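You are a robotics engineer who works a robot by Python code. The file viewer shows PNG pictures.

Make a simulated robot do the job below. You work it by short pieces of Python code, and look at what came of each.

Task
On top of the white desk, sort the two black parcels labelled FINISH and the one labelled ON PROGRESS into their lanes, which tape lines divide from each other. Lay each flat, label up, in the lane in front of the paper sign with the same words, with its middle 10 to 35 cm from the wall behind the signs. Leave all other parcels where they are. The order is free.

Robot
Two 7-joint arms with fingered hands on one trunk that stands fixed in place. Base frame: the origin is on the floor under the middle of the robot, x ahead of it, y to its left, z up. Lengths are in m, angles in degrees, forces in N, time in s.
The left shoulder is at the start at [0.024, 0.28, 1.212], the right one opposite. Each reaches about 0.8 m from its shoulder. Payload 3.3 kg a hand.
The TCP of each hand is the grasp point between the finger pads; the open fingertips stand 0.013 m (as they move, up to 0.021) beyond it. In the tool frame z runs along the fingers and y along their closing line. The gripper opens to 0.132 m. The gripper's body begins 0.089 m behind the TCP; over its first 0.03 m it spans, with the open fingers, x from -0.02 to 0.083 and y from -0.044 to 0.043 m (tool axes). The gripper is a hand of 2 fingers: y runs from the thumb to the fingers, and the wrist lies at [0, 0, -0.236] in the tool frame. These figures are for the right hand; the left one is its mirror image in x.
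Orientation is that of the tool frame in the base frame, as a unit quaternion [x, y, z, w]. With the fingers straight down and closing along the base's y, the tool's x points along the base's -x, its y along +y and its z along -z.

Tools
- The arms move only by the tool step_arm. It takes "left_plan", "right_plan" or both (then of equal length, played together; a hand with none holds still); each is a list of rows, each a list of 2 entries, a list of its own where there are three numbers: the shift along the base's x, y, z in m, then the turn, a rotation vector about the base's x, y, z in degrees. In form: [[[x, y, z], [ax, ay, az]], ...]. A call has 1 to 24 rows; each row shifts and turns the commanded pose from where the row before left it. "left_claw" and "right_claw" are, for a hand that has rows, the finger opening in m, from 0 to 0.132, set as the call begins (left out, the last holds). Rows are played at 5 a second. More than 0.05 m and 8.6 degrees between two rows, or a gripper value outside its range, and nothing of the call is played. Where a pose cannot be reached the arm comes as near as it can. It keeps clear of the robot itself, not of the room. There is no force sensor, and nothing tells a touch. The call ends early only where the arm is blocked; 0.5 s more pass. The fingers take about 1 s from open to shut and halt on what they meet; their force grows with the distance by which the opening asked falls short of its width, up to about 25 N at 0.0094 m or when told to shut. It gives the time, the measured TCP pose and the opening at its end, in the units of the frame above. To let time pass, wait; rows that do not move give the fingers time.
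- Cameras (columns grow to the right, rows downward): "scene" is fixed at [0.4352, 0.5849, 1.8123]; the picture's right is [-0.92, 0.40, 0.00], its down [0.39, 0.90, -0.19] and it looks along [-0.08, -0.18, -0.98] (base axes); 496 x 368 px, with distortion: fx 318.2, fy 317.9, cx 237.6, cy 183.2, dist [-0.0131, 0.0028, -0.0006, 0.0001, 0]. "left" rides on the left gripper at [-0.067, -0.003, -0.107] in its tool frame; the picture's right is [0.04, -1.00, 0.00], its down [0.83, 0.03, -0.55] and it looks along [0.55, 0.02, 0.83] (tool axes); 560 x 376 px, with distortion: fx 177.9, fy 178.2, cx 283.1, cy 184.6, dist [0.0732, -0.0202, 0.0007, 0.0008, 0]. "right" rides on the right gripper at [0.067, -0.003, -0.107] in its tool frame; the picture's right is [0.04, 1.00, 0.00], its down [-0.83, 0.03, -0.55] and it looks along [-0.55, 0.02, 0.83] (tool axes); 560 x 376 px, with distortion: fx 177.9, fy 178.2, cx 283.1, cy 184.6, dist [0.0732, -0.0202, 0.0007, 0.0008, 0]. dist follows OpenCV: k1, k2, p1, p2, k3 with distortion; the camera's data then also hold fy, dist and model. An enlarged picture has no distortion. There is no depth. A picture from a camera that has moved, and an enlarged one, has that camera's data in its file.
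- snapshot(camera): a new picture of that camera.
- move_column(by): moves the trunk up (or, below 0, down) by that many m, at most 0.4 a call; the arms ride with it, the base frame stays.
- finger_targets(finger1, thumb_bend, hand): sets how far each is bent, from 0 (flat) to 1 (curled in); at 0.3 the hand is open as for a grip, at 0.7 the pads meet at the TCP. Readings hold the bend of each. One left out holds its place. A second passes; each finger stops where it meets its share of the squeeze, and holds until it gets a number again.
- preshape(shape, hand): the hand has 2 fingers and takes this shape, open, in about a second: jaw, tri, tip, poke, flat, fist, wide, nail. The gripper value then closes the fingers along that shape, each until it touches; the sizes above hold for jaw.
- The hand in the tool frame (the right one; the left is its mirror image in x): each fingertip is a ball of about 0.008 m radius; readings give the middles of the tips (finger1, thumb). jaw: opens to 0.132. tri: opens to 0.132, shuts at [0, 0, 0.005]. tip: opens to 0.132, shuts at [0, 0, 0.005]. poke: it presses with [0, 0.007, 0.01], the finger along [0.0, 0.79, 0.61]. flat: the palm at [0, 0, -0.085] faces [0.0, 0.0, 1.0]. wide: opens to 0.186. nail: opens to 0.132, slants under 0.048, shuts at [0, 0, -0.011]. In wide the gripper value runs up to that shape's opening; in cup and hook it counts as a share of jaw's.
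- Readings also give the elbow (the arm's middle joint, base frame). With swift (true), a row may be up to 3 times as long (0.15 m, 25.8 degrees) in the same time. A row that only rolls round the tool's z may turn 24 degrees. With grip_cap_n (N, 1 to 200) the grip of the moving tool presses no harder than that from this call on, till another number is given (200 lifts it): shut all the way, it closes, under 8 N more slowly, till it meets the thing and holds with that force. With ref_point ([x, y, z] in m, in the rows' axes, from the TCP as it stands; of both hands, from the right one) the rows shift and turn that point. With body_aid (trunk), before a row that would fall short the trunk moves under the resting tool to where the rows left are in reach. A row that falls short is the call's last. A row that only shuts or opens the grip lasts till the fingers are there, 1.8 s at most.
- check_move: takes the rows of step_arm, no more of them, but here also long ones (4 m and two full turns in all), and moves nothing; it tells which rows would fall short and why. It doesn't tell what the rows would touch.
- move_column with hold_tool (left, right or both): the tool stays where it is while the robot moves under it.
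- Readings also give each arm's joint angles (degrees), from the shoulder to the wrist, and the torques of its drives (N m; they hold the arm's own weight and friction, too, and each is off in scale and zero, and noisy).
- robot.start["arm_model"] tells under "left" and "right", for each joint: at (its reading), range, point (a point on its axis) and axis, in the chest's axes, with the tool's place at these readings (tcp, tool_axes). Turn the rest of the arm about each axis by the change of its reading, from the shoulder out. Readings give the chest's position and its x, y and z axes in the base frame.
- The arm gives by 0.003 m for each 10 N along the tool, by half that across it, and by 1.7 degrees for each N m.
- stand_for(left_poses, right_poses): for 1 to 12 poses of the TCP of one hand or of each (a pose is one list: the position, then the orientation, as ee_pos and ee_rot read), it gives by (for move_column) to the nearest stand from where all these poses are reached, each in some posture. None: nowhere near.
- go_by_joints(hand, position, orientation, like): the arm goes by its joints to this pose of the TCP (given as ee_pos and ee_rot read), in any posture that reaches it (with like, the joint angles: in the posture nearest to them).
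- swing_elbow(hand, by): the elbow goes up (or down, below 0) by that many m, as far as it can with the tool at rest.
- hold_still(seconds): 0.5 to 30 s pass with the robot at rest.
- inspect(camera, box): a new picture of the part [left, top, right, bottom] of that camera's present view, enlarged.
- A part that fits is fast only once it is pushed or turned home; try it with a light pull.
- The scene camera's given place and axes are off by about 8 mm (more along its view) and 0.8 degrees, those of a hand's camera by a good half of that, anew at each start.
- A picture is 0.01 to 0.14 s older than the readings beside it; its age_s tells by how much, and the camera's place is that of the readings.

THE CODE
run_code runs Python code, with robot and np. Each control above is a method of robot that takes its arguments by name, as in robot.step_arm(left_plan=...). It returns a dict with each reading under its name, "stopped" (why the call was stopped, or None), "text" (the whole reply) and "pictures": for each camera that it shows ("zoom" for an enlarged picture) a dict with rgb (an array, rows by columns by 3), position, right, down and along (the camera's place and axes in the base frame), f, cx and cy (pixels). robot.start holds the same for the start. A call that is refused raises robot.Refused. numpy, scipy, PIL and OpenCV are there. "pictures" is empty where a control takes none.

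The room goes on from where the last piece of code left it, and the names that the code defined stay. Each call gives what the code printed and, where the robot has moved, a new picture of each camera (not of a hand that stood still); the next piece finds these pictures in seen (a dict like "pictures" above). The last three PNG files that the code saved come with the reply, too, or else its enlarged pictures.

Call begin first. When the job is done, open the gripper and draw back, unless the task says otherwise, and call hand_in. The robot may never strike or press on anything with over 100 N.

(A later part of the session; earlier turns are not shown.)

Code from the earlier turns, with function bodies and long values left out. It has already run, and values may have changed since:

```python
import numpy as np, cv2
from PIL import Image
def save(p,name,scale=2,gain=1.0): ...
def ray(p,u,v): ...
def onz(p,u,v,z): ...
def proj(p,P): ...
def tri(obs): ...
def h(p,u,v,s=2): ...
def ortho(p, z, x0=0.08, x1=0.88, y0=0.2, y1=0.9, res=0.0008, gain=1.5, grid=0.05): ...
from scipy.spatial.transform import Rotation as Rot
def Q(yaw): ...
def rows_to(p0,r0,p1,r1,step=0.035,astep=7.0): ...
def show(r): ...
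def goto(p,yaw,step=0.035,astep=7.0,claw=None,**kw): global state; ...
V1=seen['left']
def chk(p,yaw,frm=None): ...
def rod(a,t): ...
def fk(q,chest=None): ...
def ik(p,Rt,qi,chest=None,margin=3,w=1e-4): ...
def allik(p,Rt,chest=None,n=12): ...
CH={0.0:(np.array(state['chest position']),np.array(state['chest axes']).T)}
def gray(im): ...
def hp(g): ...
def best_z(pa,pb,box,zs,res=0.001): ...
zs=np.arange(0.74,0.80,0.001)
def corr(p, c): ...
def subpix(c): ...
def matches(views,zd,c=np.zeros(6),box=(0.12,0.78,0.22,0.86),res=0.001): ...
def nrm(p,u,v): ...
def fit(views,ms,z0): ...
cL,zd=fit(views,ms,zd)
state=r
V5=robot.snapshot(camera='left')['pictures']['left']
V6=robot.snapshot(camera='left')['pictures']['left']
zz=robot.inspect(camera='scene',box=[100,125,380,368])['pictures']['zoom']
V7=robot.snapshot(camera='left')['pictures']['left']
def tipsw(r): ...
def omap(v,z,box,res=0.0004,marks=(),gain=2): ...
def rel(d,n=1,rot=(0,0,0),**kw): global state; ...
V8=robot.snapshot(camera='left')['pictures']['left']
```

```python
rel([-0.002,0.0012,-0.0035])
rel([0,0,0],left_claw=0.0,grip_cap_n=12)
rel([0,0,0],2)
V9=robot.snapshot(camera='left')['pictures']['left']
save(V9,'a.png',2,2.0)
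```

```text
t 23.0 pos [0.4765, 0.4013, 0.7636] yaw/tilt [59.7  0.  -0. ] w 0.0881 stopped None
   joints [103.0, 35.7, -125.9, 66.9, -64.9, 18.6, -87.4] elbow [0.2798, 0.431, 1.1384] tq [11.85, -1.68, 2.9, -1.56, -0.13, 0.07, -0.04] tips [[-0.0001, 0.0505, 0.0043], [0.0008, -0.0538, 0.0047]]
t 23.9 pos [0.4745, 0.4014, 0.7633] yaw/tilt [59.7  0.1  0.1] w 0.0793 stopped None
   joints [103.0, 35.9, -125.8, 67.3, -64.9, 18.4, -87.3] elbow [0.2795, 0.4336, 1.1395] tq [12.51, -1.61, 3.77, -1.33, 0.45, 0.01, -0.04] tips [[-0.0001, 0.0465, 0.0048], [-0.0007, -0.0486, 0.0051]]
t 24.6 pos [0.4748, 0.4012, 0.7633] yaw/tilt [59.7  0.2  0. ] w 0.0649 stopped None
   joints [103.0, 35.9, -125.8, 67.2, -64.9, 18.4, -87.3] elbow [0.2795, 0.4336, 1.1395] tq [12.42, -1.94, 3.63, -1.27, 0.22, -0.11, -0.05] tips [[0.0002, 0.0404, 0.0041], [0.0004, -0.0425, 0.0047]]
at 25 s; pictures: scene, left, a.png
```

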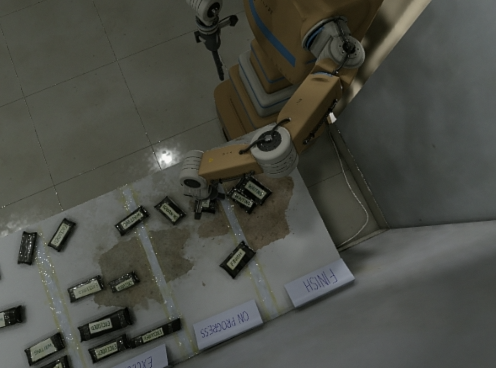

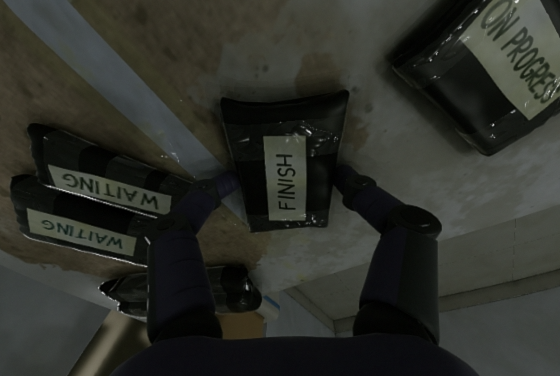

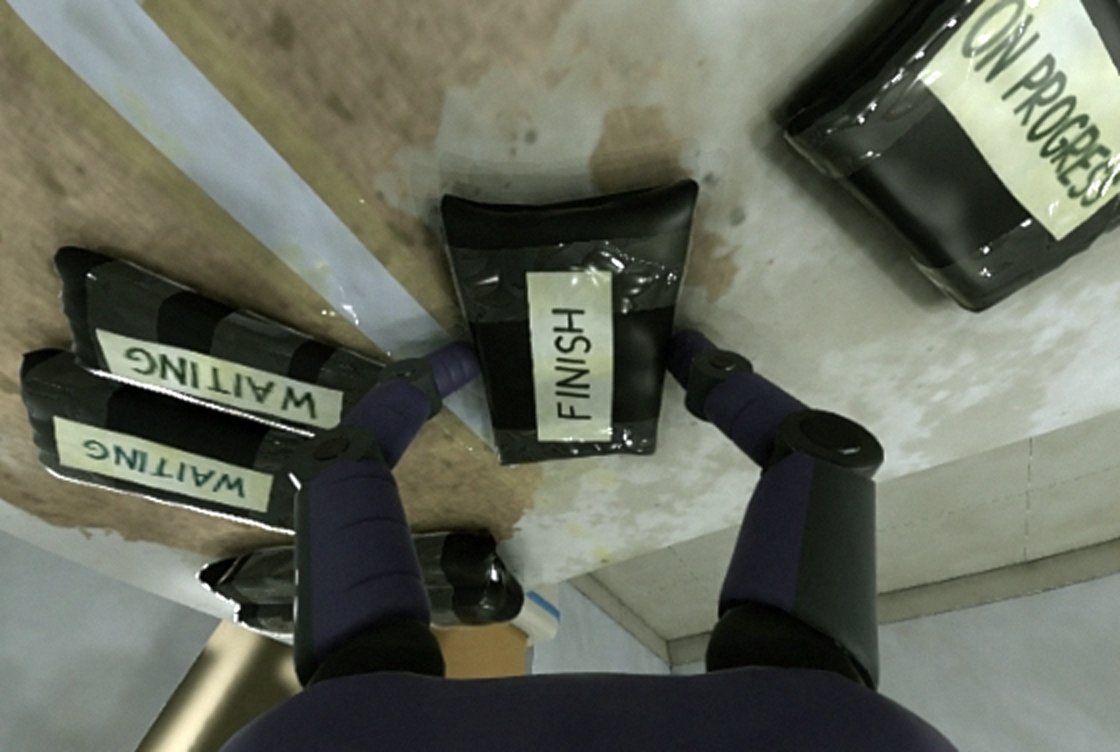

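```python
rel([0,0,0.02],4)
save(robot.snapshot(camera='left')['pictures']['left'],'a.png',2,2.0)
```

```text
t 25.9 pos [0.4746, 0.4013, 0.7809] yaw/tilt [59.6  0.  -0. ] w 0.0649 stopped None
   joints [105.5, 36.7, -125.4, 68.9, -66.9, 18.9, -87.2] elbow [0.2794, 0.4361, 1.1509] tq [14.68, -1.64, 4.52, -1.63, 0.05, -0.14, -0.02] tips [[-0.0003, 0.04, 0.0059], [0.0004, -0.0425, 0.0047]]
at 26 s; pictures: scene, left, a.png
```

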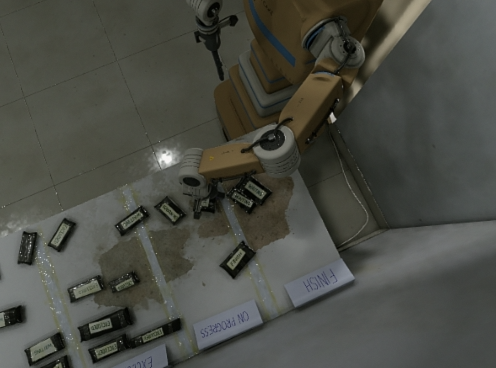

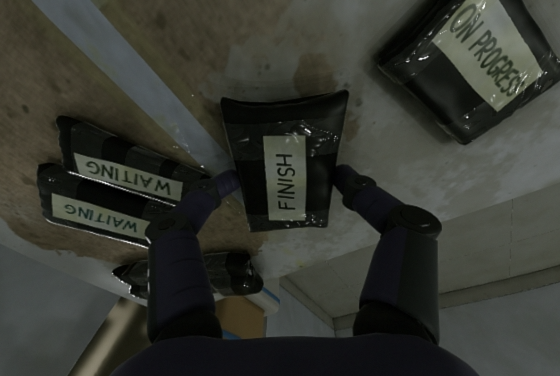

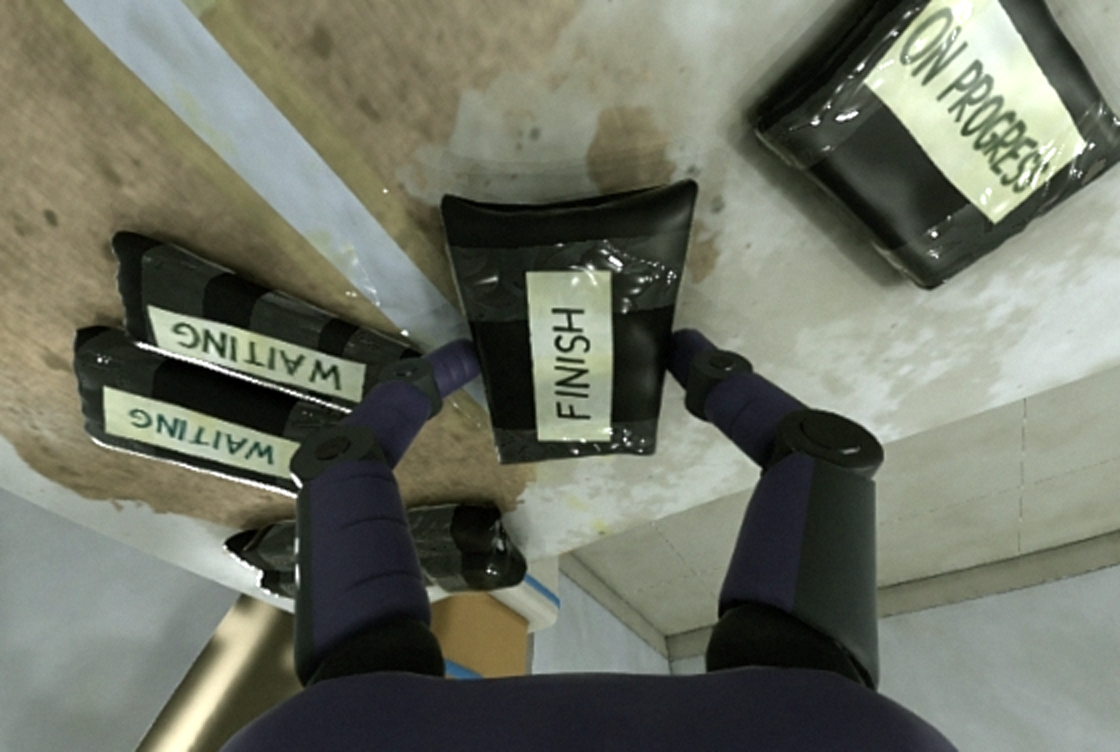

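```python
rel([0,0,0.04],4)
def chkpath(wps,step=0.05):
    p=state['left_ee_pos'];R_=Rot.from_quat(state['left_ee_rot']);rows=[]
    for q,y in wps:
        Ry=Q(y) if np.isscalar(y) else y
        rows+=rows_to(p,R_,q,Ry,step,12);p=q;R_=Ry
    return robot.check_move(left_plan=rows)['text']
def simpath(wps,chest=None,q=None):
    q=np.array(state['left_joint angles']) if q is None else q
    for p,y in wps:
        q,e=ik(np.array(p),Q(y) if np.isscalar(y) else y,q,chest,margin=1);print(p,y if np.isscalar(y) else '',round(e,4),q.round(0),fk(q,chest)[2][3].round(3))
wp=[([0.40,0.52,0.82],75),([0.32,0.58,0.82],82),([0.226,0.635,0.82],90),([0.226,0.635,0.764],90)]
print(chkpath(wp));simpath(wp)
```

```text
t 27.0 pos [0.4759, 0.4017, 0.8209] yaw/tilt [59.6 -0.1 -0.1] w 0.0649 stopped None
   joints [110.9, 36.9, -124.9, 70.0, -71.8, 21.2, -88.1] elbow [0.2708, 0.4377, 1.1756] tq [14.52, -2.33, 4.29, -1.63, 0.02, -0.01, -0.05] tips [[-0.0003, 0.04, 0.0059], [0.0004, -0.0425, 0.0047]]
left hand would fall short: row 6, 7, 8 (row 6: joint 3, 5 at its end (1 is at the shoulder); short by 0.005 m and 0.0 degrees; another posture of the arm reaches the last pose; with body_aid the robot looks for a place from which the rows are in reach)
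left fingertips at the last pose, as now bent (base frame): [[0.185, 0.634, 0.76], [0.267, 0.635, 0.76]]
[0.4, 0.52, 0.82] 75 0.0 [ 115.   58. -127.   75.  -75.   16.  -89.] [0.199 0.514 1.165]
[0.32, 0.58, 0.82] 82 0.0 [ 123.   76. -127.   83.  -83.    8.  -93.] [0.121 0.557 1.147]
[0.226, 0.635, 0.82] 90 0.0357 [ 136.   82. -146.   70.  -83.   11. -104.] [0.089 0.566 1.136]
[0.226, 0.635, 0.764] 90 0.0 [ 127.   95. -131.   83.  -83.   -2. -101.] [0.038 0.572 1.098]
at 27 s; pictures: scene, left
```

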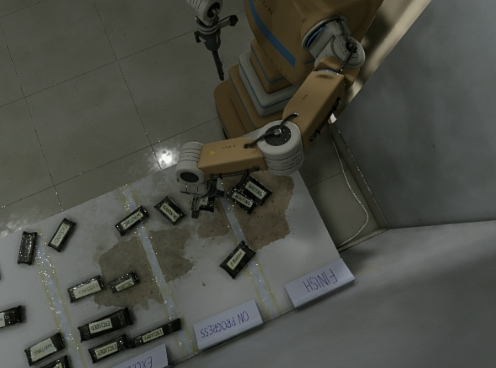

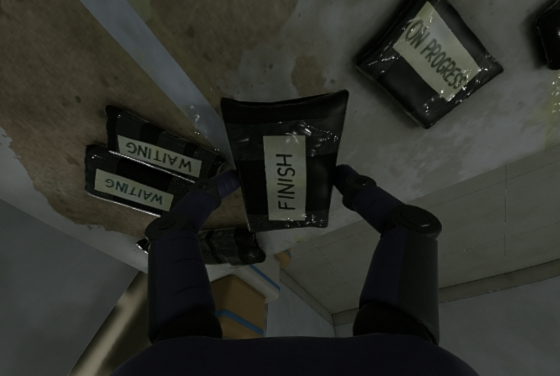

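```python
qn=np.array([115,65,-130,80,-78,10,-90.])
for nm,ch in [('-0.1',CH[-0.1]),('0',CH[0.0])]:
  for z in (0.764,0.815):
    print('trunk',nm,'z',z)
    for y in (0.68,0.65,0.62,0.59,0.56):
        s=''
        for x in (0.22,0.25,0.28,0.31,0.34):
            q,e=ik(np.array([x,y,z]),Q(90),qn,ch,margin=2)
            s+=' | %4.0f q2 %3.0f q3 %4.0f q5 %3.0f'%(e*1000,q[1],q[2],q[4])
        print(y,s)
```

```text
trunk -0.1 z 0.764
0.68  |    0 q2  91 q3 -122 q5 -80 |    0 q2  84 q3 -132 q5 -75 |    0 q2  76 q3 -136 q5 -70 |    0 q2  68 q3 -139 q5 -66 |    0 q2  59 q3 -143 q5 -62
0.65  |    0 q2  95 q3 -120 q5 -82 |    0 q2  88 q3 -126 q5 -78 |    0 q2  81 q3 -127 q5 -74 |    0 q2  73 q3 -133 q5 -69 |    0 q2  65 q3 -133 q5 -68
0.62  |    0 q2  96 q3 -113 q5 -82 |    0 q2  90 q3 -127 q5 -80 |    0 q2  83 q3 -130 q5 -75 |    0 q2  75 q3 -131 q5 -71 |    0 q2  68 q3 -131 q5 -69
0.59  |    0 q2  97 q3 -109 q5 -82 |    0 q2  91 q3 -122 q5 -80 |    0 q2  84 q3 -131 q5 -76 |    0 q2  77 q3 -130 q5 -72 |    0 q2  70 q3 -130 q5 -69
0.56  |    0 q2  97 q3 -108 q5 -82 |    0 q2  91 q3 -120 q5 -80 |    0 q2  84 q3 -131 q5 -76 |    0 q2  77 q3 -129 q5 -73 |    0 q2  71 q3 -126 q5 -71
trunk -0.1 z 0.815
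0.68  |   25 q2  81 q3 -145 q5 -82 |    8 q2  80 q3 -145 q5 -82 |    0 q2  76 q3 -135 q5 -82 |    0 q2  68 q3 -140 q5 -76 |    0 q2  58 q3 -143 q5 -73
0.65  |   37 q2  82 q3 -145 q5 -82 |   18 q2  81 q3 -145 q5 -82 |    0 q2  79 q3 -144 q5 -82 |    0 q2  73 q3 -133 q5 -80 |    0 q2  65 q3 -136 q5 -76
0.62  |   45 q2  83 q3 -145 q5 -82 |   26 q2  81 q3 -145 q5 -82 |    5 q2  80 q3 -145 q5 -82 |    0 q2  76 q3 -131 q5 -82 |    0 q2  69 q3 -131 q5 -79
0.59  |   50 q2  83 q3 -145 q5 -82 |   30 q2  82 q3 -145 q5 -82 |    9 q2  80 q3 -145 q5 -82 |    0 q2  76 q3 -138 q5 -80 |    0 q2  71 q3 -124 q5 -81
0.56  |   51 q2  83 q3 -145 q5 -82 |   31 q2  82 q3 -145 q5 -82 |    9 q2  80 q3 -145 q5 -82 |    0 q2  77 q3 -134 q5 -82 |    0 q2  72 q3 -123 q5 -82
trunk 0 z 0.764
0.68  |    0 q2  79 q3 -138 q5 -44 |    0 q2  73 q3 -135 q5 -44 |    0 q2  67 q3 -134 q5 -44 |    0 q2  59 q3 -138 q5 -41 |    0 q2  49 q3 -145 q5 -34
0.65  |    0 q2  83 q3 -126 q5 -50 |    0 q2  77 q3 -128 q5 -49 |    0 q2  71 q3 -133 q5 -47 |    0 q2  64 q3 -131 q5 -47 |    0 q2  55 q3 -137 q5 -44
0.62  |    0 q2  85 q3 -140 q5 -49 |    0 q2  79 q3 -136 q5 -48 |    0 q2  73 q3 -133 q5 -48 |    0 q2  67 q3 -130 q5 -49 |    0 q2  60 q3 -130 q5 -49
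0.59  |    0 q2  86 q3 -140 q5 -50 |    0 q2  80 q3 -134 q5 -50 |    0 q2  74 q3 -131 q5 -50 |    0 q2  68 q3 -130 q5 -50 |    0 q2  62 q3 -128 q5 -50
0.56  |    0 q2  86 q3 -139 q5 -51 |    0 q2  80 q3 -132 q5 -51 |    0 q2  75 q3 -130 q5 -51 |    0 q2  69 q3 -127 q5 -51 |    0 q2  62 q3 -130 q5 -50
trunk 0 z 0.815
0.68  |    0 q2  86 q3 -137 q5 -62 |    0 q2  78 q3 -137 q5 -59 |    0 q2  71 q3 -137 q5 -56 |    0 q2  63 q3 -139 q5 -54 |    0 q2  53 q3 -140 q5 -53
0.65  |    0 q2  89 q3 -133 q5 -65 |    0 q2  82 q3 -136 q5 -61 |    0 q2  75 q3 -135 q5 -59 |    0 q2  68 q3 -131 q5 -59 |    0 q2  60 q3 -135 q5 -56
0.62  |    0 q2  92 q3 -128 q5 -67 |    0 q2  85 q3 -135 q5 -63 |    0 q2  79 q3 -126 q5 -63 |    0 q2  71 q3 -132 q5 -59 |    0 q2  64 q3 -131 q5 -58
0.59  |    0 q2  93 q3 -132 q5 -68 |    0 q2  86 q3 -134 q5 -64 |    0 q2  80 q3 -123 q5 -64 |    0 q2  72 q3 -131 q5 -60 |    0 q2  66 q3 -129 q5 -59
0.56  |    0 q2  93 q3 -131 q5 -69 |    0 q2  86 q3 -134 q5 -65 |    0 q2  79 q3 -132 q5 -62 |    0 q2  73 q3 -129 q5 -61 |    0 q2  67 q3 -130 q5 -60
at 27 s; pictures: none, as the robot has not moved
```

```python
r=goto([0.40,0.51,0.82],75,step=0.02,astep=4)
r=goto([0.32,0.58,0.82],85,step=0.02,astep=4)
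r=robot.move_column(by=0.1,hold_tool='left');state=r;show(r);print(r['chest position'])
wp=[([0.23,0.635,0.82],90),([0.23,0.635,0.764],90)]
print(chkpath(wp))
```

```text
t 28.9 pos [0.3981, 0.5086, 0.8194] yaw/tilt [75.2  0.1  0.1] w 0.0651 stopped None
   joints [116.5, 58.5, -126.1, 80.1, -76.4, 14.2, -85.3] elbow [0.197, 0.5176, 1.1673] tq [11.33, -4.78, 5.29, -1.4, 0.19, 0.02, -0.07] tips [[-0.0003, 0.04, 0.0059], [0.0004, -0.0425, 0.0047]]
t 30.5 pos [0.3221, 0.5817, 0.821] yaw/tilt [85.1  0.3  0. ] w 0.0651 stopped None
   joints [124.0, 76.0, -127.0, 83.6, -84.1, 7.7, -89.3] elbow [0.1186, 0.5554, 1.1488] tq [7.44, -7.56, 5.46, -0.45, 0.16, -0.14, -0.03] tips [[-0.0003, 0.04, 0.0059], [0.0004, -0.0425, 0.0047]]
t 32.5 pos [0.322, 0.5815, 0.8202] yaw/tilt [85.1  0.3  0. ] w 0.0651 stopped None
   joints [106.3, 70.7, -135.2, 79.3, -60.5, 10.2, -85.7] elbow [0.1413, 0.5478, 1.2214] tq [8.97, -3.6, 4.84, -0.97, -0.01, -0.15, -0.1] tips [[-0.0003, 0.04, 0.0059], [0.0004, -0.0425, 0.0047]]
[0.0072, 0.0052, 1.2105]
every row is in reach
left fingertips at the last pose, as now bent (base frame): [[0.19, 0.634, 0.76], [0.272, 0.634, 0.76]]
at 33 s; pictures: scene, right, left
```

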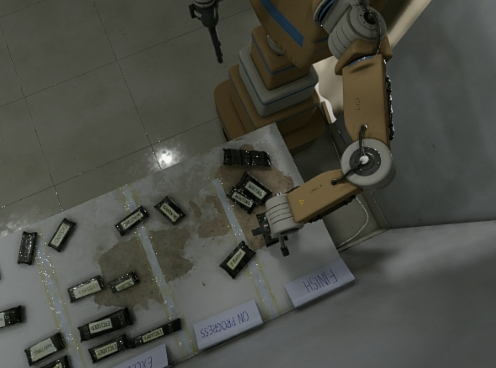

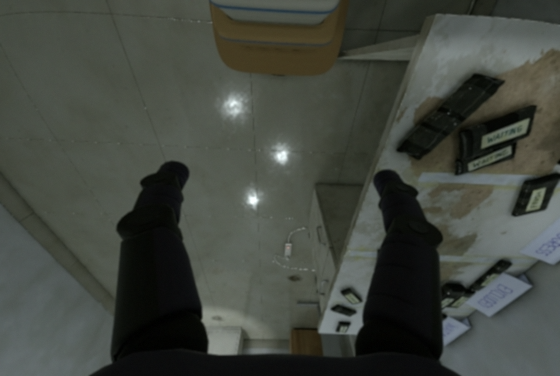

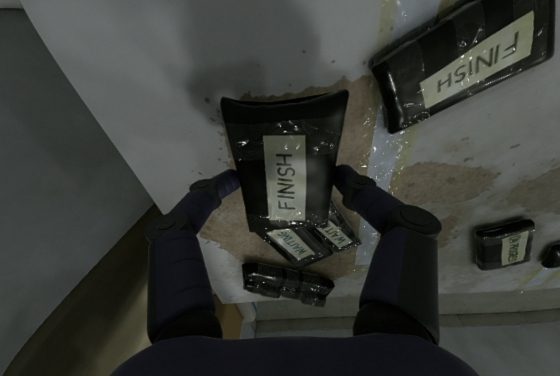

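```python
r=goto([0.228,0.635,0.81],90,step=0.02,astep=4)
r=goto([0.228,0.635,0.772],90,step=0.01,astep=4)
r=goto([0.228,0.635,0.7645],90,step=0.004,astep=4)
save(robot.snapshot(camera='left')['pictures']['left'],'a.png',2,2.0)
```

```text
t 34.2 pos [0.2277, 0.6354, 0.8109] yaw/tilt [90.2 -0.4  0.4] w 0.0651 stopped None
   joints [104.6, 90.6, -127.3, 82.8, -65.6, 2.4, -97.1] elbow [0.0462, 0.5712, 1.2002] tq [4.23, -4.16, 4.58, -0.87, 0.18, 0.02, -0.06] tips [[-0.0003, 0.04, 0.0059], [0.0004, -0.0425, 0.0047]]
t 35.6 pos [0.2276, 0.6339, 0.7721] yaw/tilt [90.1 -0.1 -0.1] w 0.0651 stopped None
   joints [95.9, 85.3, -132.2, 78.9, -52.9, 7.2, -94.1] elbow [0.0715, 0.5715, 1.1975] tq [5.66, -1.3, 4.26, -0.94, 0.08, -0.09, -0.06] tips [[-0.0003, 0.04, 0.0059], [0.0004, -0.0425, 0.0047]]
t 36.3 pos [0.2288, 0.6357, 0.7646] yaw/tilt [89.7  0.2 -0.4] w 0.065 stopped None
   joints [93.8, 83.7, -133.0, 77.3, -50.4, 8.7, -93.9] elbow [0.0794, 0.5677, 1.1951] tq [5.58, -0.79, 3.54, -1.02, 0.05, -0.13, -0.04] tips [[-0.0003, 0.04, 0.0059], [0.0004, -0.0425, 0.0047]]
at 36 s; pictures: scene, left, a.png
```

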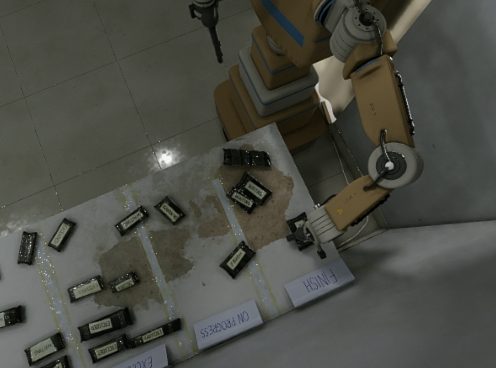

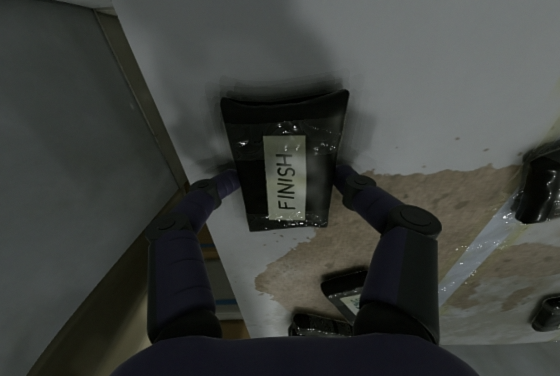

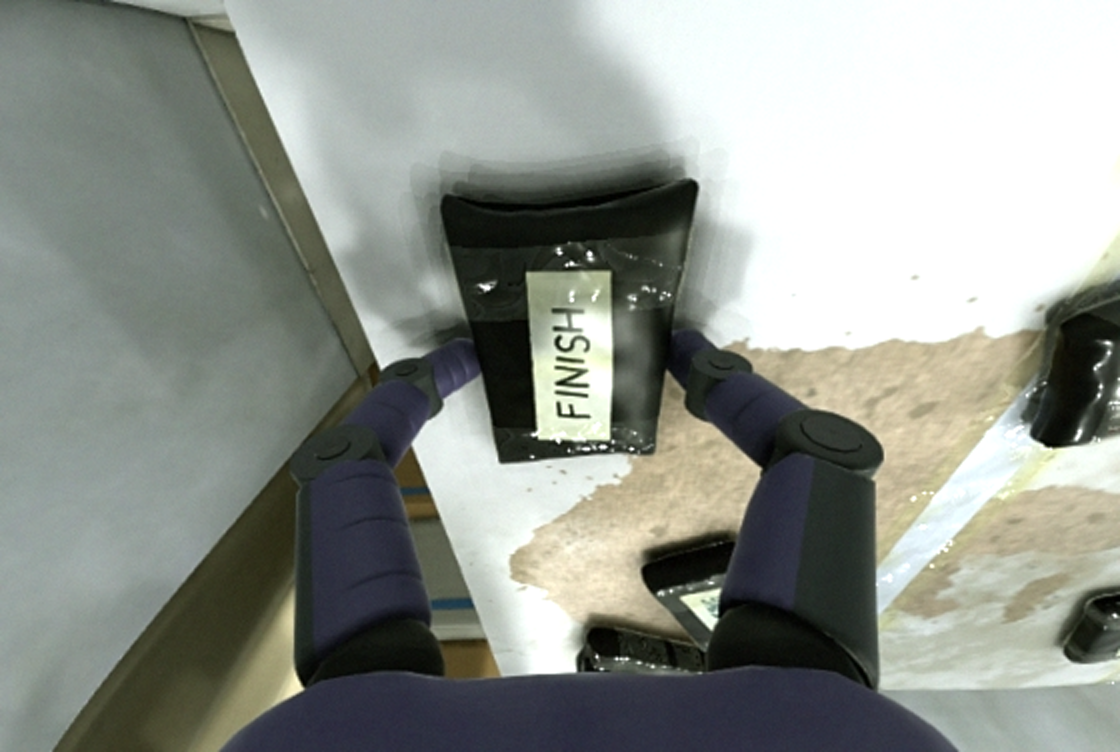

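```python
rel([0,0,-0.001])
rel([0,0,0],left_claw=0.092)
rel([0,0,0],2)
r=goto([0.228,0.635,0.83],90,step=0.015)
V10=robot.snapshot(camera='left')['pictures']['left']
Image.fromarray(omap(V10,0.759,(0.12,0.50,0.48,0.76),res=0.0005,gain=1.5)).save('a.png')
def QT(yaw,tilt,roll=0):
    # tilt>0: the fingers point along +long axis (yaw direction), wrist back toward -yaw
    return Rot.from_euler('z',yaw,degrees=True)*Rot.from_euler('y',-tilt,degrees=True)*Rot.from_euler('x',roll,degrees=True)*Rot.from_quat([0,1,0,0])
print(QT(24,15).as_matrix().round(2))
qn=np.array([100,55,-135,50,-60,20,-130.])
for nm in (0.0,-0.1):
  for t in (0,10,15,20,25):
    print('trunk',nm,'tilt',t)
    simpath([([0.458,0.635,0.763],QT(24,t)),([0.458,0.635,0.82],QT(24,t)),([0.335,0.635,0.81],QT(90,t)),([0.335,0.635,0.763],QT(90,t))],CH[nm],qn)
```

```text
t 36.7 pos [0.2282, 0.6343, 0.7646] yaw/tilt [89.7  0.2 -0.3] w 0.065 stopped None
   joints [93.8, 83.9, -133.0, 77.5, -50.2, 8.5, -93.9] elbow [0.0793, 0.5694, 1.1938] tq [4.43, -1.76, 3.13, -1.17, 0.08, 0.11, 0.02] tips [[-0.0003, 0.04, 0.0059], [0.0004, -0.0425, 0.0047]]
t 38.2 pos [0.2277, 0.6342, 0.7646] yaw/tilt [89.7  0.2 -0.3] w 0.0948 stopped None
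   joints [93.7, 83.9, -133.0, 77.5, -50.2, 8.5, -93.9] elbow [0.0793, 0.5694, 1.1938] tq [5.36, -1.12, 3.95, -0.95, 0.32, -0.06, -0.1] tips [[0.0005, 0.0547, 0.0043], [0.0001, -0.0499, 0.005]]
t 39.1 pos [0.2286, 0.6341, 0.7649] yaw/tilt [89.6  0.4 -0.2] w 0.0821 stopped None
   joints [93.7, 83.6, -133.0, 77.2, -50.4, 8.7, -93.9] elbow [0.0772, 0.5678, 1.1945] tq [4.34, -0.6, 3.0, -0.85, 0.02, -0.08, 0.01] tips [[0.0003, 0.0494, 0.0055], [-0.0001, -0.0488, 0.0048]]
t 40.6 pos [0.2289, 0.6365, 0.8295] yaw/tilt [90.2 -0.2  0.1] w 0.0934 stopped None
   joints [104.9, 91.7, -122.2, 82.8, -71.0, 1.6, -98.5] elbow [0.0432, 0.5724, 1.1992] tq [4.79, -3.33, 5.11, -0.33, 0.05, -0.14, 0.0] tips [[0.001, 0.0554, 0.0048], [-0.0002, -0.0552, 0.0055]]
[[-0.88 -0.41  0.24]
 [-0.39  0.91  0.11]
 [-0.26  0.   -0.97]]
trunk 0.0 tilt 0
[0.458, 0.635, 0.763]  0.0314 [  71.   37. -146.   11.  -30.   50. -137.] [0.244 0.442 1.107]
[0.458, 0.635, 0.82]  0.0248 [  81.   38. -146.   15.  -44.   51. -148.] [0.255 0.447 1.146]
[0.335, 0.635, 0.81]  0.0052 [  74.   49.  -71.    3.  -80.   -6. -139.] [0.227 0.484 1.157]
[0.335, 0.635, 0.763]  0.0 [  65.   50.  -74.   10.  -73.    1. -132.] [0.215 0.485 1.127]
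trunk 0.0 tilt 10
[0.458, 0.635, 0.763]  0.0045 [  69.   37. -146.   10.  -23.   48. -133.] [0.239 0.445 1.101]
[0.458, 0.635, 0.82]  0.0 [  76.   36. -141.    5.  -43.   52. -151.] [0.255 0.437 1.125]
[0.335, 0.635, 0.81]  0.0259 [  75.   45.  -81.    3.  -78.   -5. -132.] [0.243 0.465 1.152]
[0.335, 0.635, 0.763]  0.0192 [  67.   43.  -78.    3.  -70.   -4. -131.] [0.238 0.459 1.123]
trunk 0.0 tilt 15
[0.458, 0.635, 0.763]  0.0 [  77.   45. -137.   30.  -29.   30. -141.] [0.231 0.474 1.139]
[0.458, 0.635, 0.82]  0.0 [  91.   52. -135.   44.  -40.   24. -147.] [0.219 0.498 1.191]
[0.335, 0.635, 0.81]  0.0 [  98.   66. -132.   73.  -59.   -2.  -80.] [0.165 0.537 1.209]
[0.335, 0.635, 0.763]  0.0 [  88.   61. -133.   67.  -49.    0.  -78.] [0.182 0.525 1.185]
trunk 0.0 tilt 20
[0.458, 0.635, 0.763]  0.0 [  80.   53. -132.   45.  -27.   17. -142.] [0.21  0.499 1.156]
[0.458, 0.635, 0.82]  0.0 [  92.   59. -131.   55.  -38.   12. -148.] [0.194 0.518 1.196]
[0.335, 0.635, 0.81]  0.0 [  95.   65. -127.   76.  -62.  -10.  -77.] [0.166 0.536 1.204]
[0.335, 0.635, 0.763]  0.0 [  86.   61. -129.   70.  -53.   -8.  -76.] [0.182 0.524 1.18 ]
trunk 0.0 tilt 25
[0.458, 0.635, 0.763]  0.0 [  81.   57. -133.   54.  -22.    7. -142.] [0.193 0.514 1.163]
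[0.458, 0.635, 0.82]  0.0 [  90.   65. -124.   63.  -35.    2. -150.] [0.17  0.534 1.193]
[0.335, 0.635, 0.81]  0.0 [  92.   65. -124.   79.  -64.  -18.  -73.] [0.17  0.533 1.198]
[0.335, 0.635, 0.763]  0.0 [  83.   60. -125.   72.  -56.  -16.  -73.] [0.186 0.521 1.173]
trunk -0.1 tilt 0
[0.458, 0.635, 0.763]  0.0203 [  90.   39. -146.   18.  -54.   50. -156.] [0.266 0.452 1.077]
[0.458, 0.635, 0.82]  0.0219 [ 100.   40. -146.   21.  -65.   48. -164.] [0.266 0.456 1.117]
[0.335, 0.635, 0.81]  0.0 [ 119.   68. -135.   61.  -76.   18.  -99.] [0.154 0.543 1.15 ]
[0.335, 0.635, 0.763]  0.0 [ 111.   67. -136.   61.  -66.   20.  -95.] [0.161 0.542 1.131]
trunk -0.1 tilt 10
[0.458, 0.635, 0.763]  0.0 [ 100.   48. -144.   39.  -47.   34. -149.] [0.239 0.487 1.113]
[0.458, 0.635, 0.82]  0.0 [ 109.   49. -144.   40.  -58.   34. -156.] [0.235 0.488 1.146]
[0.335, 0.635, 0.81]  0.0 [ 128.   69. -145.   77.  -73.    6.  -85.] [0.143 0.546 1.162]
[0.335, 0.635, 0.763]  0.0 [ 119.   68. -145.   76.  -63.    6.  -83.] [0.154 0.544 1.145]
trunk -0.1 tilt 15
[0.458, 0.635, 0.763]  0.0 [ 104.   56. -137.   52.  -47.   20. -150.] [0.21  0.512 1.124]
[0.458, 0.635, 0.82]  0.0 [ 109.   58. -126.   51.  -62.   16. -159.] [0.201 0.516 1.143]
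[0.335, 0.635, 0.81]  0.0 [ 119.   72. -128.   80.  -80.   -5.  -83.] [0.139 0.55  1.144]
[0.335, 0.635, 0.763]  0.0 [ 110.   71. -129.   79.  -70.   -5.  -82.] [0.148 0.548 1.129]
trunk -0.1 tilt 20
[0.458, 0.635, 0.763]  0.0 [ 106.   63. -134.   63.  -44.   10. -149.] [0.184 0.53  1.125]
[0.458, 0.635, 0.82]  0.0 [ 111.   66. -123.   63.  -59.    6. -156.] [0.171 0.536 1.139]
[0.335, 0.635, 0.81]  0.0 [ 118.   71. -128.   85.  -81.  -11.  -78.] [0.142 0.549 1.144]
[0.335, 0.635, 0.763]  0.0 [ 109.   70. -129.   83.  -72.  -11.  -77.] [0.152 0.547 1.128]
trunk -0.1 tilt 25
[0.458, 0.635, 0.763]  0.0 [ 106.   68. -132.   71.  -41.    2. -149.] [0.16  0.543 1.122]
[0.458, 0.635, 0.82]  0.0 [ 117.   70. -131.   73.  -52.    1. -151.] [0.147 0.547 1.143]
[0.335, 0.635, 0.81]  0.0 [ 121.   69. -135.   90.  -79.  -14.  -71.] [0.151 0.545 1.151]
[0.335, 0.635, 0.763]  0.0 [ 111.   67. -135.   87.  -71.  -15.  -70.] [0.162 0.541 1.134]
at 41 s; pictures: scene, left, a.png
```

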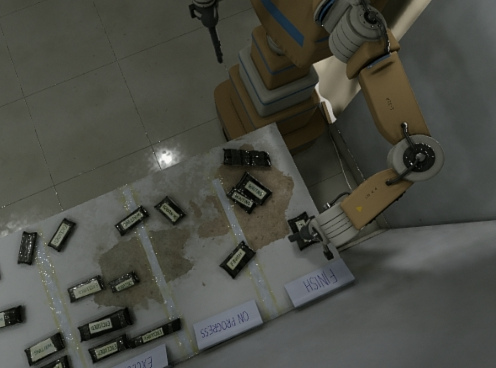

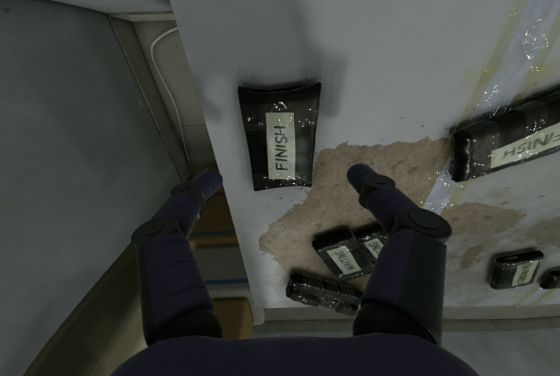

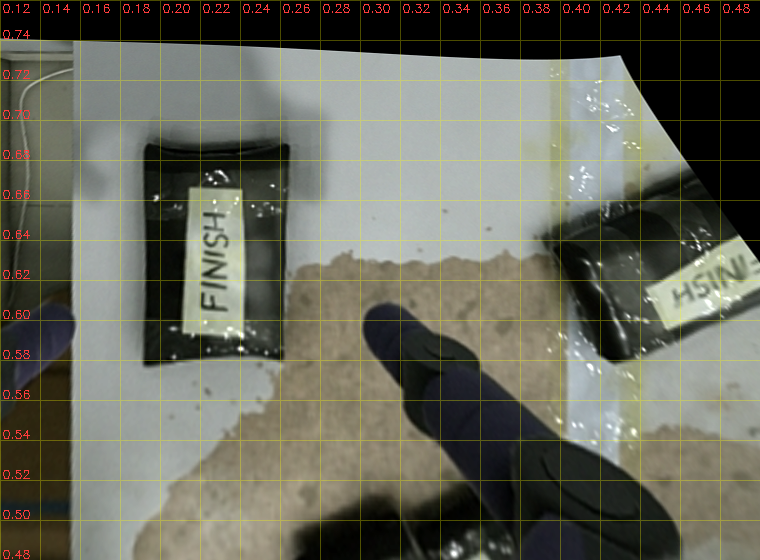

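```python
wp=[([0.33,0.62,0.86],QT(60,10)),([0.45,0.63,0.85],QT(24,20)),([0.457,0.635,0.765],QT(24,20))]
t=chkpath(wp);print(t)
if 'every row' in t:
    r=goto(*wp[0],step=0.025,astep=6)
    r=goto(*wp[1],step=0.025,astep=6)
    V11=robot.snapshot(camera='left')['pictures']['left']
    Image.fromarray(np.hstack([omap(v,0.76,(0.36,0.56,0.54,0.74),marks=tipsw(state)) for v in (V1,V11)])).save('a.png')
    print(best_z(corr(V1,cL),corr(V11,cL),(0.435,0.49,0.615,0.655),zs,res=0.0005))
```

```text
every row is in reach
left fingertips at the last pose, as now bent (base frame): [[0.435, 0.685, 0.759], [0.48, 0.585, 0.759]]
t 42.3 pos [0.329, 0.6193, 0.8588] yaw/tilt [60.3 -4.8  8.9] w 0.0934 stopped None
   joints [104.4, 78.5, -119.1, 83.6, -70.0, -4.9, -115.0] elbow [0.1072, 0.5585, 1.2139] tq [7.83, -2.75, 5.18, -0.72, 0.17, -0.14, -0.06] tips [[0.001, 0.0554, 0.0048], [-0.0002, -0.0552, 0.0055]]
t 44.2 pos [0.4497, 0.63, 0.8499] yaw/tilt [ 25.3 -18.    8. ] w 0.0934 stopped None
   joints [95.0, 64.6, -121.6, 62.3, -47.2, 5.5, -152.5] elbow [0.1738, 0.5329, 1.2129] tq [10.51, -1.0, 4.67, -1.26, 0.63, -0.21, 0.02] tips [[0.001, 0.0554, 0.0048], [-0.0002, -0.0552, 0.0055]]
(np.float32(0.84286636), np.float64(0.769), np.float32(0.9283536), (np.int64(6), np.int64(7)))
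at 44 s; pictures: scene, left, a.png
```

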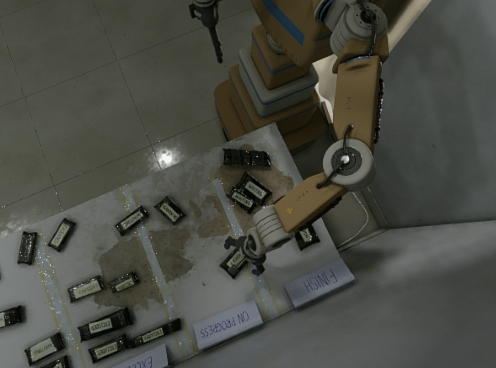

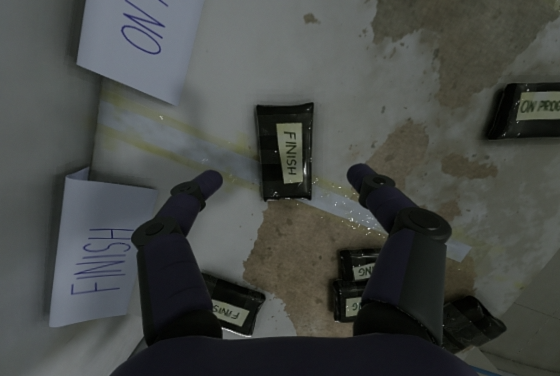

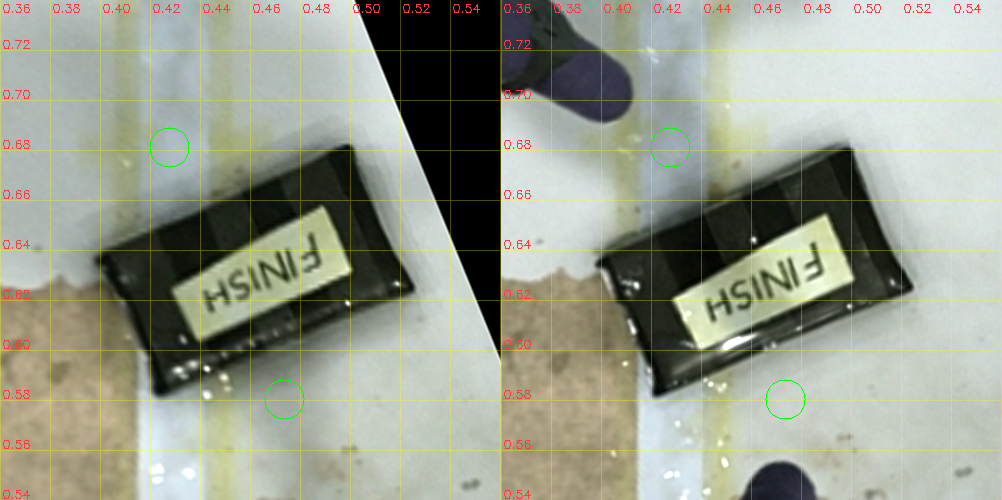

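```python
r=goto([0.4595,0.6303,0.81],QT(23.3,20),step=0.015,claw=0.088)
r=goto([0.4595,0.6303,0.783],QT(23.3,20),step=0.01)
V12=robot.snapshot(camera='left')['pictures']['left']
print(tipsw(state))
Image.fromarray(omap(V12,0.76,(0.36,0.56,0.54,0.74),marks=tipsw(state))).save('a.png')
```

```text
t 45.4 pos [0.4604, 0.6297, 0.8093] yaw/tilt [ 24.8 -18.6   8.4] w 0.0861 stopped None
   joints [86.5, 60.2, -121.4, 55.7, -39.5, 7.6, -151.4] elbow [0.1894, 0.5198, 1.1896] tq [10.93, 0.69, 3.93, -1.94, 0.69, -0.17, -0.03] tips [[0.0002, 0.0513, 0.0054], [0.0, -0.0532, 0.0047]]
t 47.2 pos [0.4594, 0.6324, 0.7843] yaw/tilt [ 24.7 -18.6   8.1] w 0.0861 stopped None
   joints [81.0, 57.6, -121.2, 50.8, -35.2, 10.0, -150.9] elbow [0.1938, 0.5147, 1.1723] tq [11.17, 1.66, 3.61, -1.81, 0.45, -0.21, -0.02] tips [[0.0002, 0.0513, 0.0054], [0.0, -0.0532, 0.0047]]
[[0.44065622 0.6801663  0.77901403]
 [0.48193675 0.58416819 0.78004361]]
at 47 s; pictures: scene, left, a.png
```

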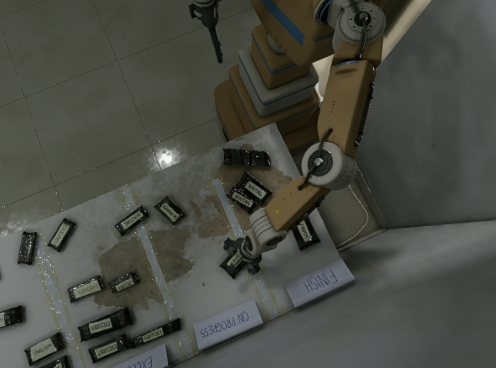

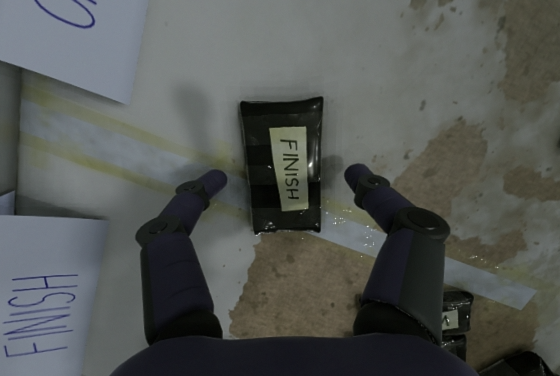

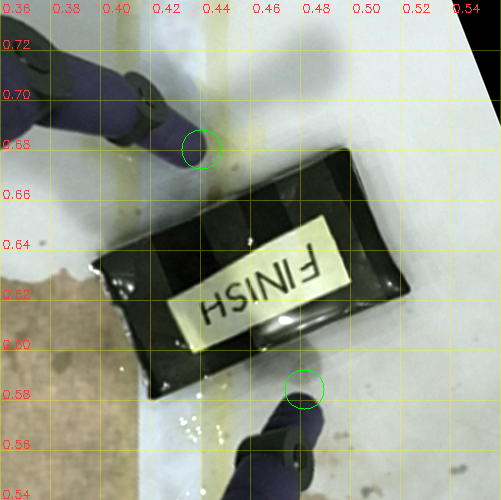

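```python
r=goto([0.4592,0.6298,0.770],QT(23.3,20),step=0.007)
r=goto([0.4592,0.6298,0.7648],QT(23.3,20),step=0.004)
print(tipsw(state))
rel([0,0,0],left_claw=0.0,grip_cap_n=12)
rel([0,0,0],4)
save(robot.snapshot(camera='left')['pictures']['left'],'a.png',2,1.5)
gB=dict(state)
if 0.05<state['left_gripper_width']<0.066:
    rel([0,0,0.02],4)
    save(robot.snapshot(camera='left')['pictures']['left'],'b.png',2,1.5)
```

```text
t 48.1 pos [0.4594, 0.6286, 0.7679] yaw/tilt [ 24.4 -18.1   8.1] w 0.0861 stopped None
   joints [78.1, 55.2, -121.1, 47.4, -33.8, 11.3, -150.2] elbow [0.2057, 0.5065, 1.1599] tq [10.9, 2.18, 3.05, -2.07, 0.64, -0.27, -0.02] tips [[0.0002, 0.0513, 0.0054], [0.0, -0.0532, 0.0047]]
t 48.8 pos [0.4588, 0.6288, 0.7652] yaw/tilt [ 24.4 -18.1   8.1] w 0.0861 stopped None
   joints [77.5, 54.9, -121.2, 46.7, -33.2, 11.7, -150.2] elbow [0.2046, 0.5038, 1.16] tq [10.59, 1.78, 3.34, -2.32, 0.65, -0.23, 0.02] tips [[0.0002, 0.0513, 0.0054], [0.0, -0.0532, 0.0047]]
[[0.44018566 0.67663924 0.76012027]
 [0.48112346 0.58049073 0.76070468]]
t 50.8 pos [0.4589, 0.63, 0.7664] yaw/tilt [ 24.4 -18.1   8.1] w 0.056 stopped None
   joints [77.3, 54.9, -121.1, 46.6, -33.2, 11.6, -150.2] elbow [0.203, 0.5036, 1.1594] tq [11.35, 1.85, 3.25, -2.27, 0.57, -0.21, -0.03] tips [[-0.0001, 0.0349, 0.0051], [0.0002, -0.0382, 0.0041]]
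t 51.7 pos [0.459, 0.63, 0.7665] yaw/tilt [ 24.4 -18.1   8.1] w 0.0554 stopped None
   joints [77.4, 54.9, -121.1, 46.6, -33.2, 11.6, -150.2] elbow [0.203, 0.5036, 1.1594] tq [11.3, 2.25, 3.03, -2.38, 0.58, -0.2, -0.04] tips [[-0.0001, 0.0349, 0.0051], [0.0003, -0.0383, 0.0045]]
t 53.0 pos [0.4585, 0.6297, 0.7875] yaw/tilt [ 24.3 -18.1   8.2] w 0.0554 stopped None
   joints [81.8, 57.5, -121.3, 51.2, -36.5, 9.7, -151.0] elbow [0.1976, 0.513, 1.1753] tq [11.63, 0.79, 3.44, -2.43, 0.47, -0.1, -0.07] tips [[-0.0001, 0.0349, 0.0051], [0.0003, -0.0383, 0.0045]]
at 53 s; pictures: scene, left, a.png, b.png
```

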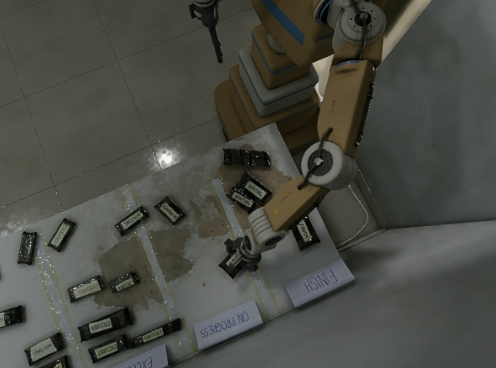

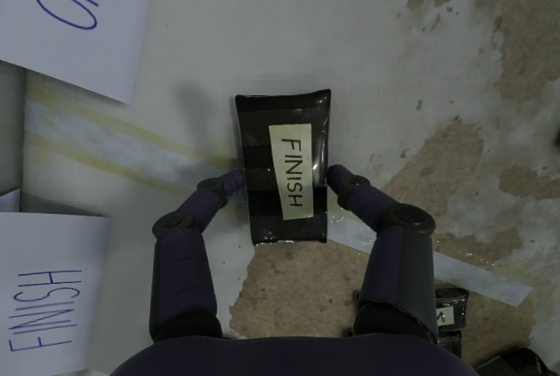

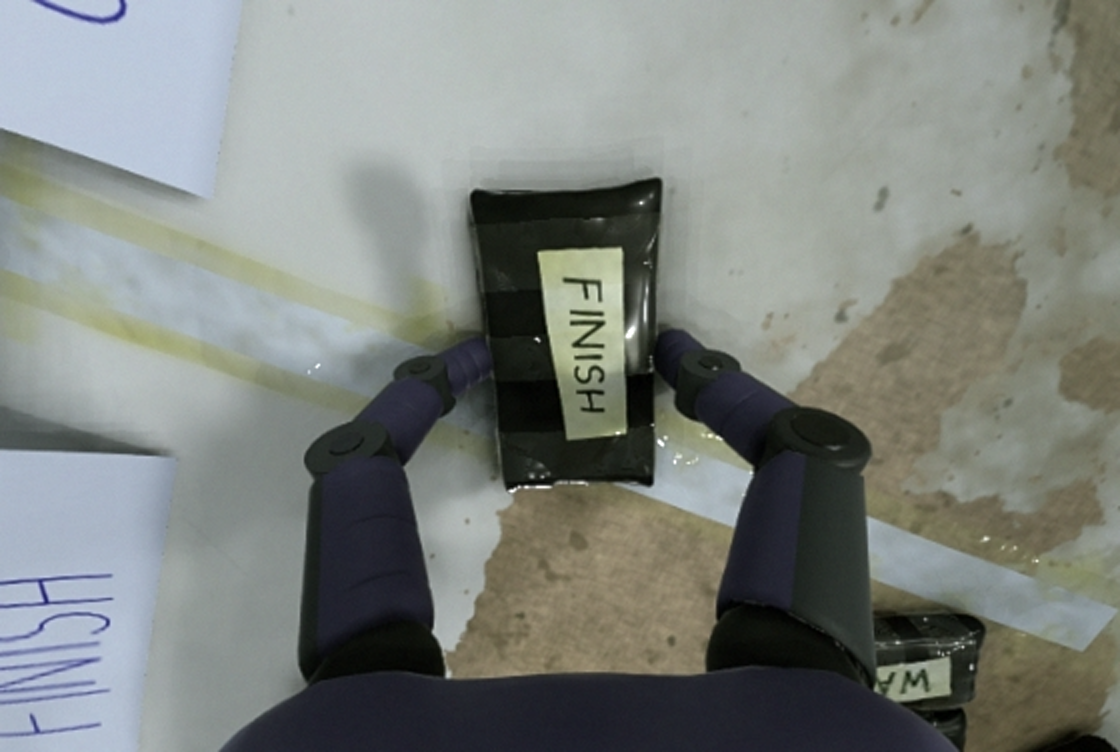

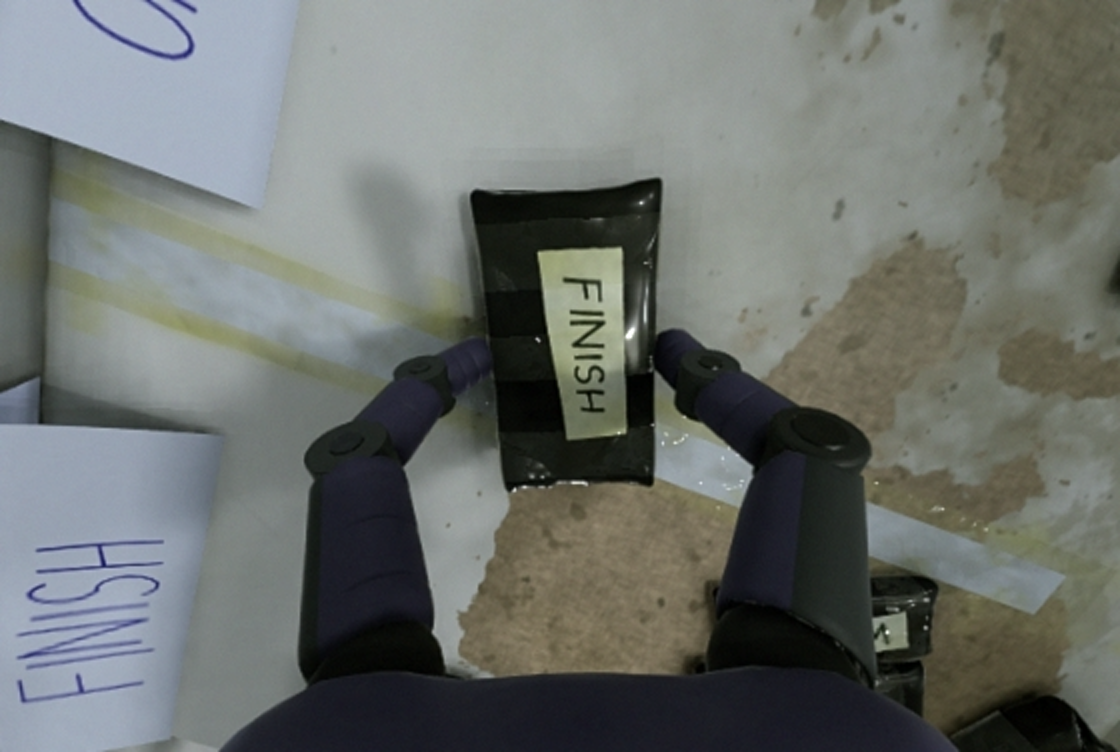

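```python
RB=Rot.from_quat(gB['left_ee_rot'])
def RZ(a,R_): return Rot.from_euler('z',a,degrees=True)*R_
wp=[([0.455,0.63,0.805],RB),([0.34,0.632,0.805],RZ(67,RB)),([0.34,0.632,0.773],RZ(67,RB)),([0.34,0.632,0.7662],RZ(67,RB))]
t=chkpath(wp);print(t)
if 'every row' in t:
    r=goto(*wp[0],step=0.01)
    r=goto(*wp[1],step=0.015,astep=5)
    r=goto(*wp[2],step=0.01)
    r=goto(*wp[3],step=0.004)
    print(tipsw(state))
    save(robot.snapshot(camera='left')['pictures']['left'],'a.png',2,1.5)
```

```text
every row is in reach
left fingertips at the last pose, as now bent (base frame): [[0.305, 0.633, 0.76], [0.378, 0.634, 0.76]]
t 53.8 pos [0.4544, 0.6306, 0.8031] yaw/tilt [ 25.  -18.3   8.2] w 0.0554 stopped None
   joints [85.4, 60.5, -121.0, 56.1, -39.0, 7.5, -151.2] elbow [0.1828, 0.5246, 1.1883] tq [10.71, 0.04, 3.81, -2.08, 0.59, -0.1, -0.05] tips [[-0.0001, 0.0349, 0.0051], [0.0003, -0.0383, 0.0045]]
t 56.9 pos [0.3399, 0.6301, 0.8057] yaw/tilt [90.2  0.1 19.6] w 0.0554 stopped None
   joints [82.4, 66.8, -108.5, 74.3, -66.7, -15.9, -80.4] elbow [0.16, 0.5377, 1.1877] tq [9.27, 0.64, 4.29, -0.93, -0.09, -0.25, -0.03] tips [[-0.0001, 0.0349, 0.0051], [0.0003, -0.0383, 0.0045]]
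t 58.3 pos [0.3407, 0.6329, 0.7737] yaw/tilt [89.7  0.  20. ] w 0.0554 stopped None
   joints [78.0, 64.8, -108.9, 71.0, -61.6, -15.6, -81.7] elbow [0.1665, 0.5307, 1.1666] tq [9.31, 1.41, 4.41, -1.05, 0.04, -0.35, -0.03] tips [[-0.0001, 0.0349, 0.0051], [0.0003, -0.0383, 0.0045]]
t 59.0 pos [0.339, 0.6328, 0.7656] yaw/tilt [90.2  0.4 19.9] w 0.0554 stopped None
   joints [76.7, 64.0, -109.0, 69.9, -60.7, -15.3, -81.2] elbow [0.17, 0.5301, 1.164] tq [8.5, 2.31, 3.81, -0.46, 0.05, -0.17, 0.0] tips [[-0.0001, 0.0349, 0.0051], [0.0003, -0.0383, 0.0045]]
[[0.3040684  0.63444752 0.76100662]
 [0.37727164 0.63424475 0.76108064]]
at 59 s; pictures: scene, left, a.png
```

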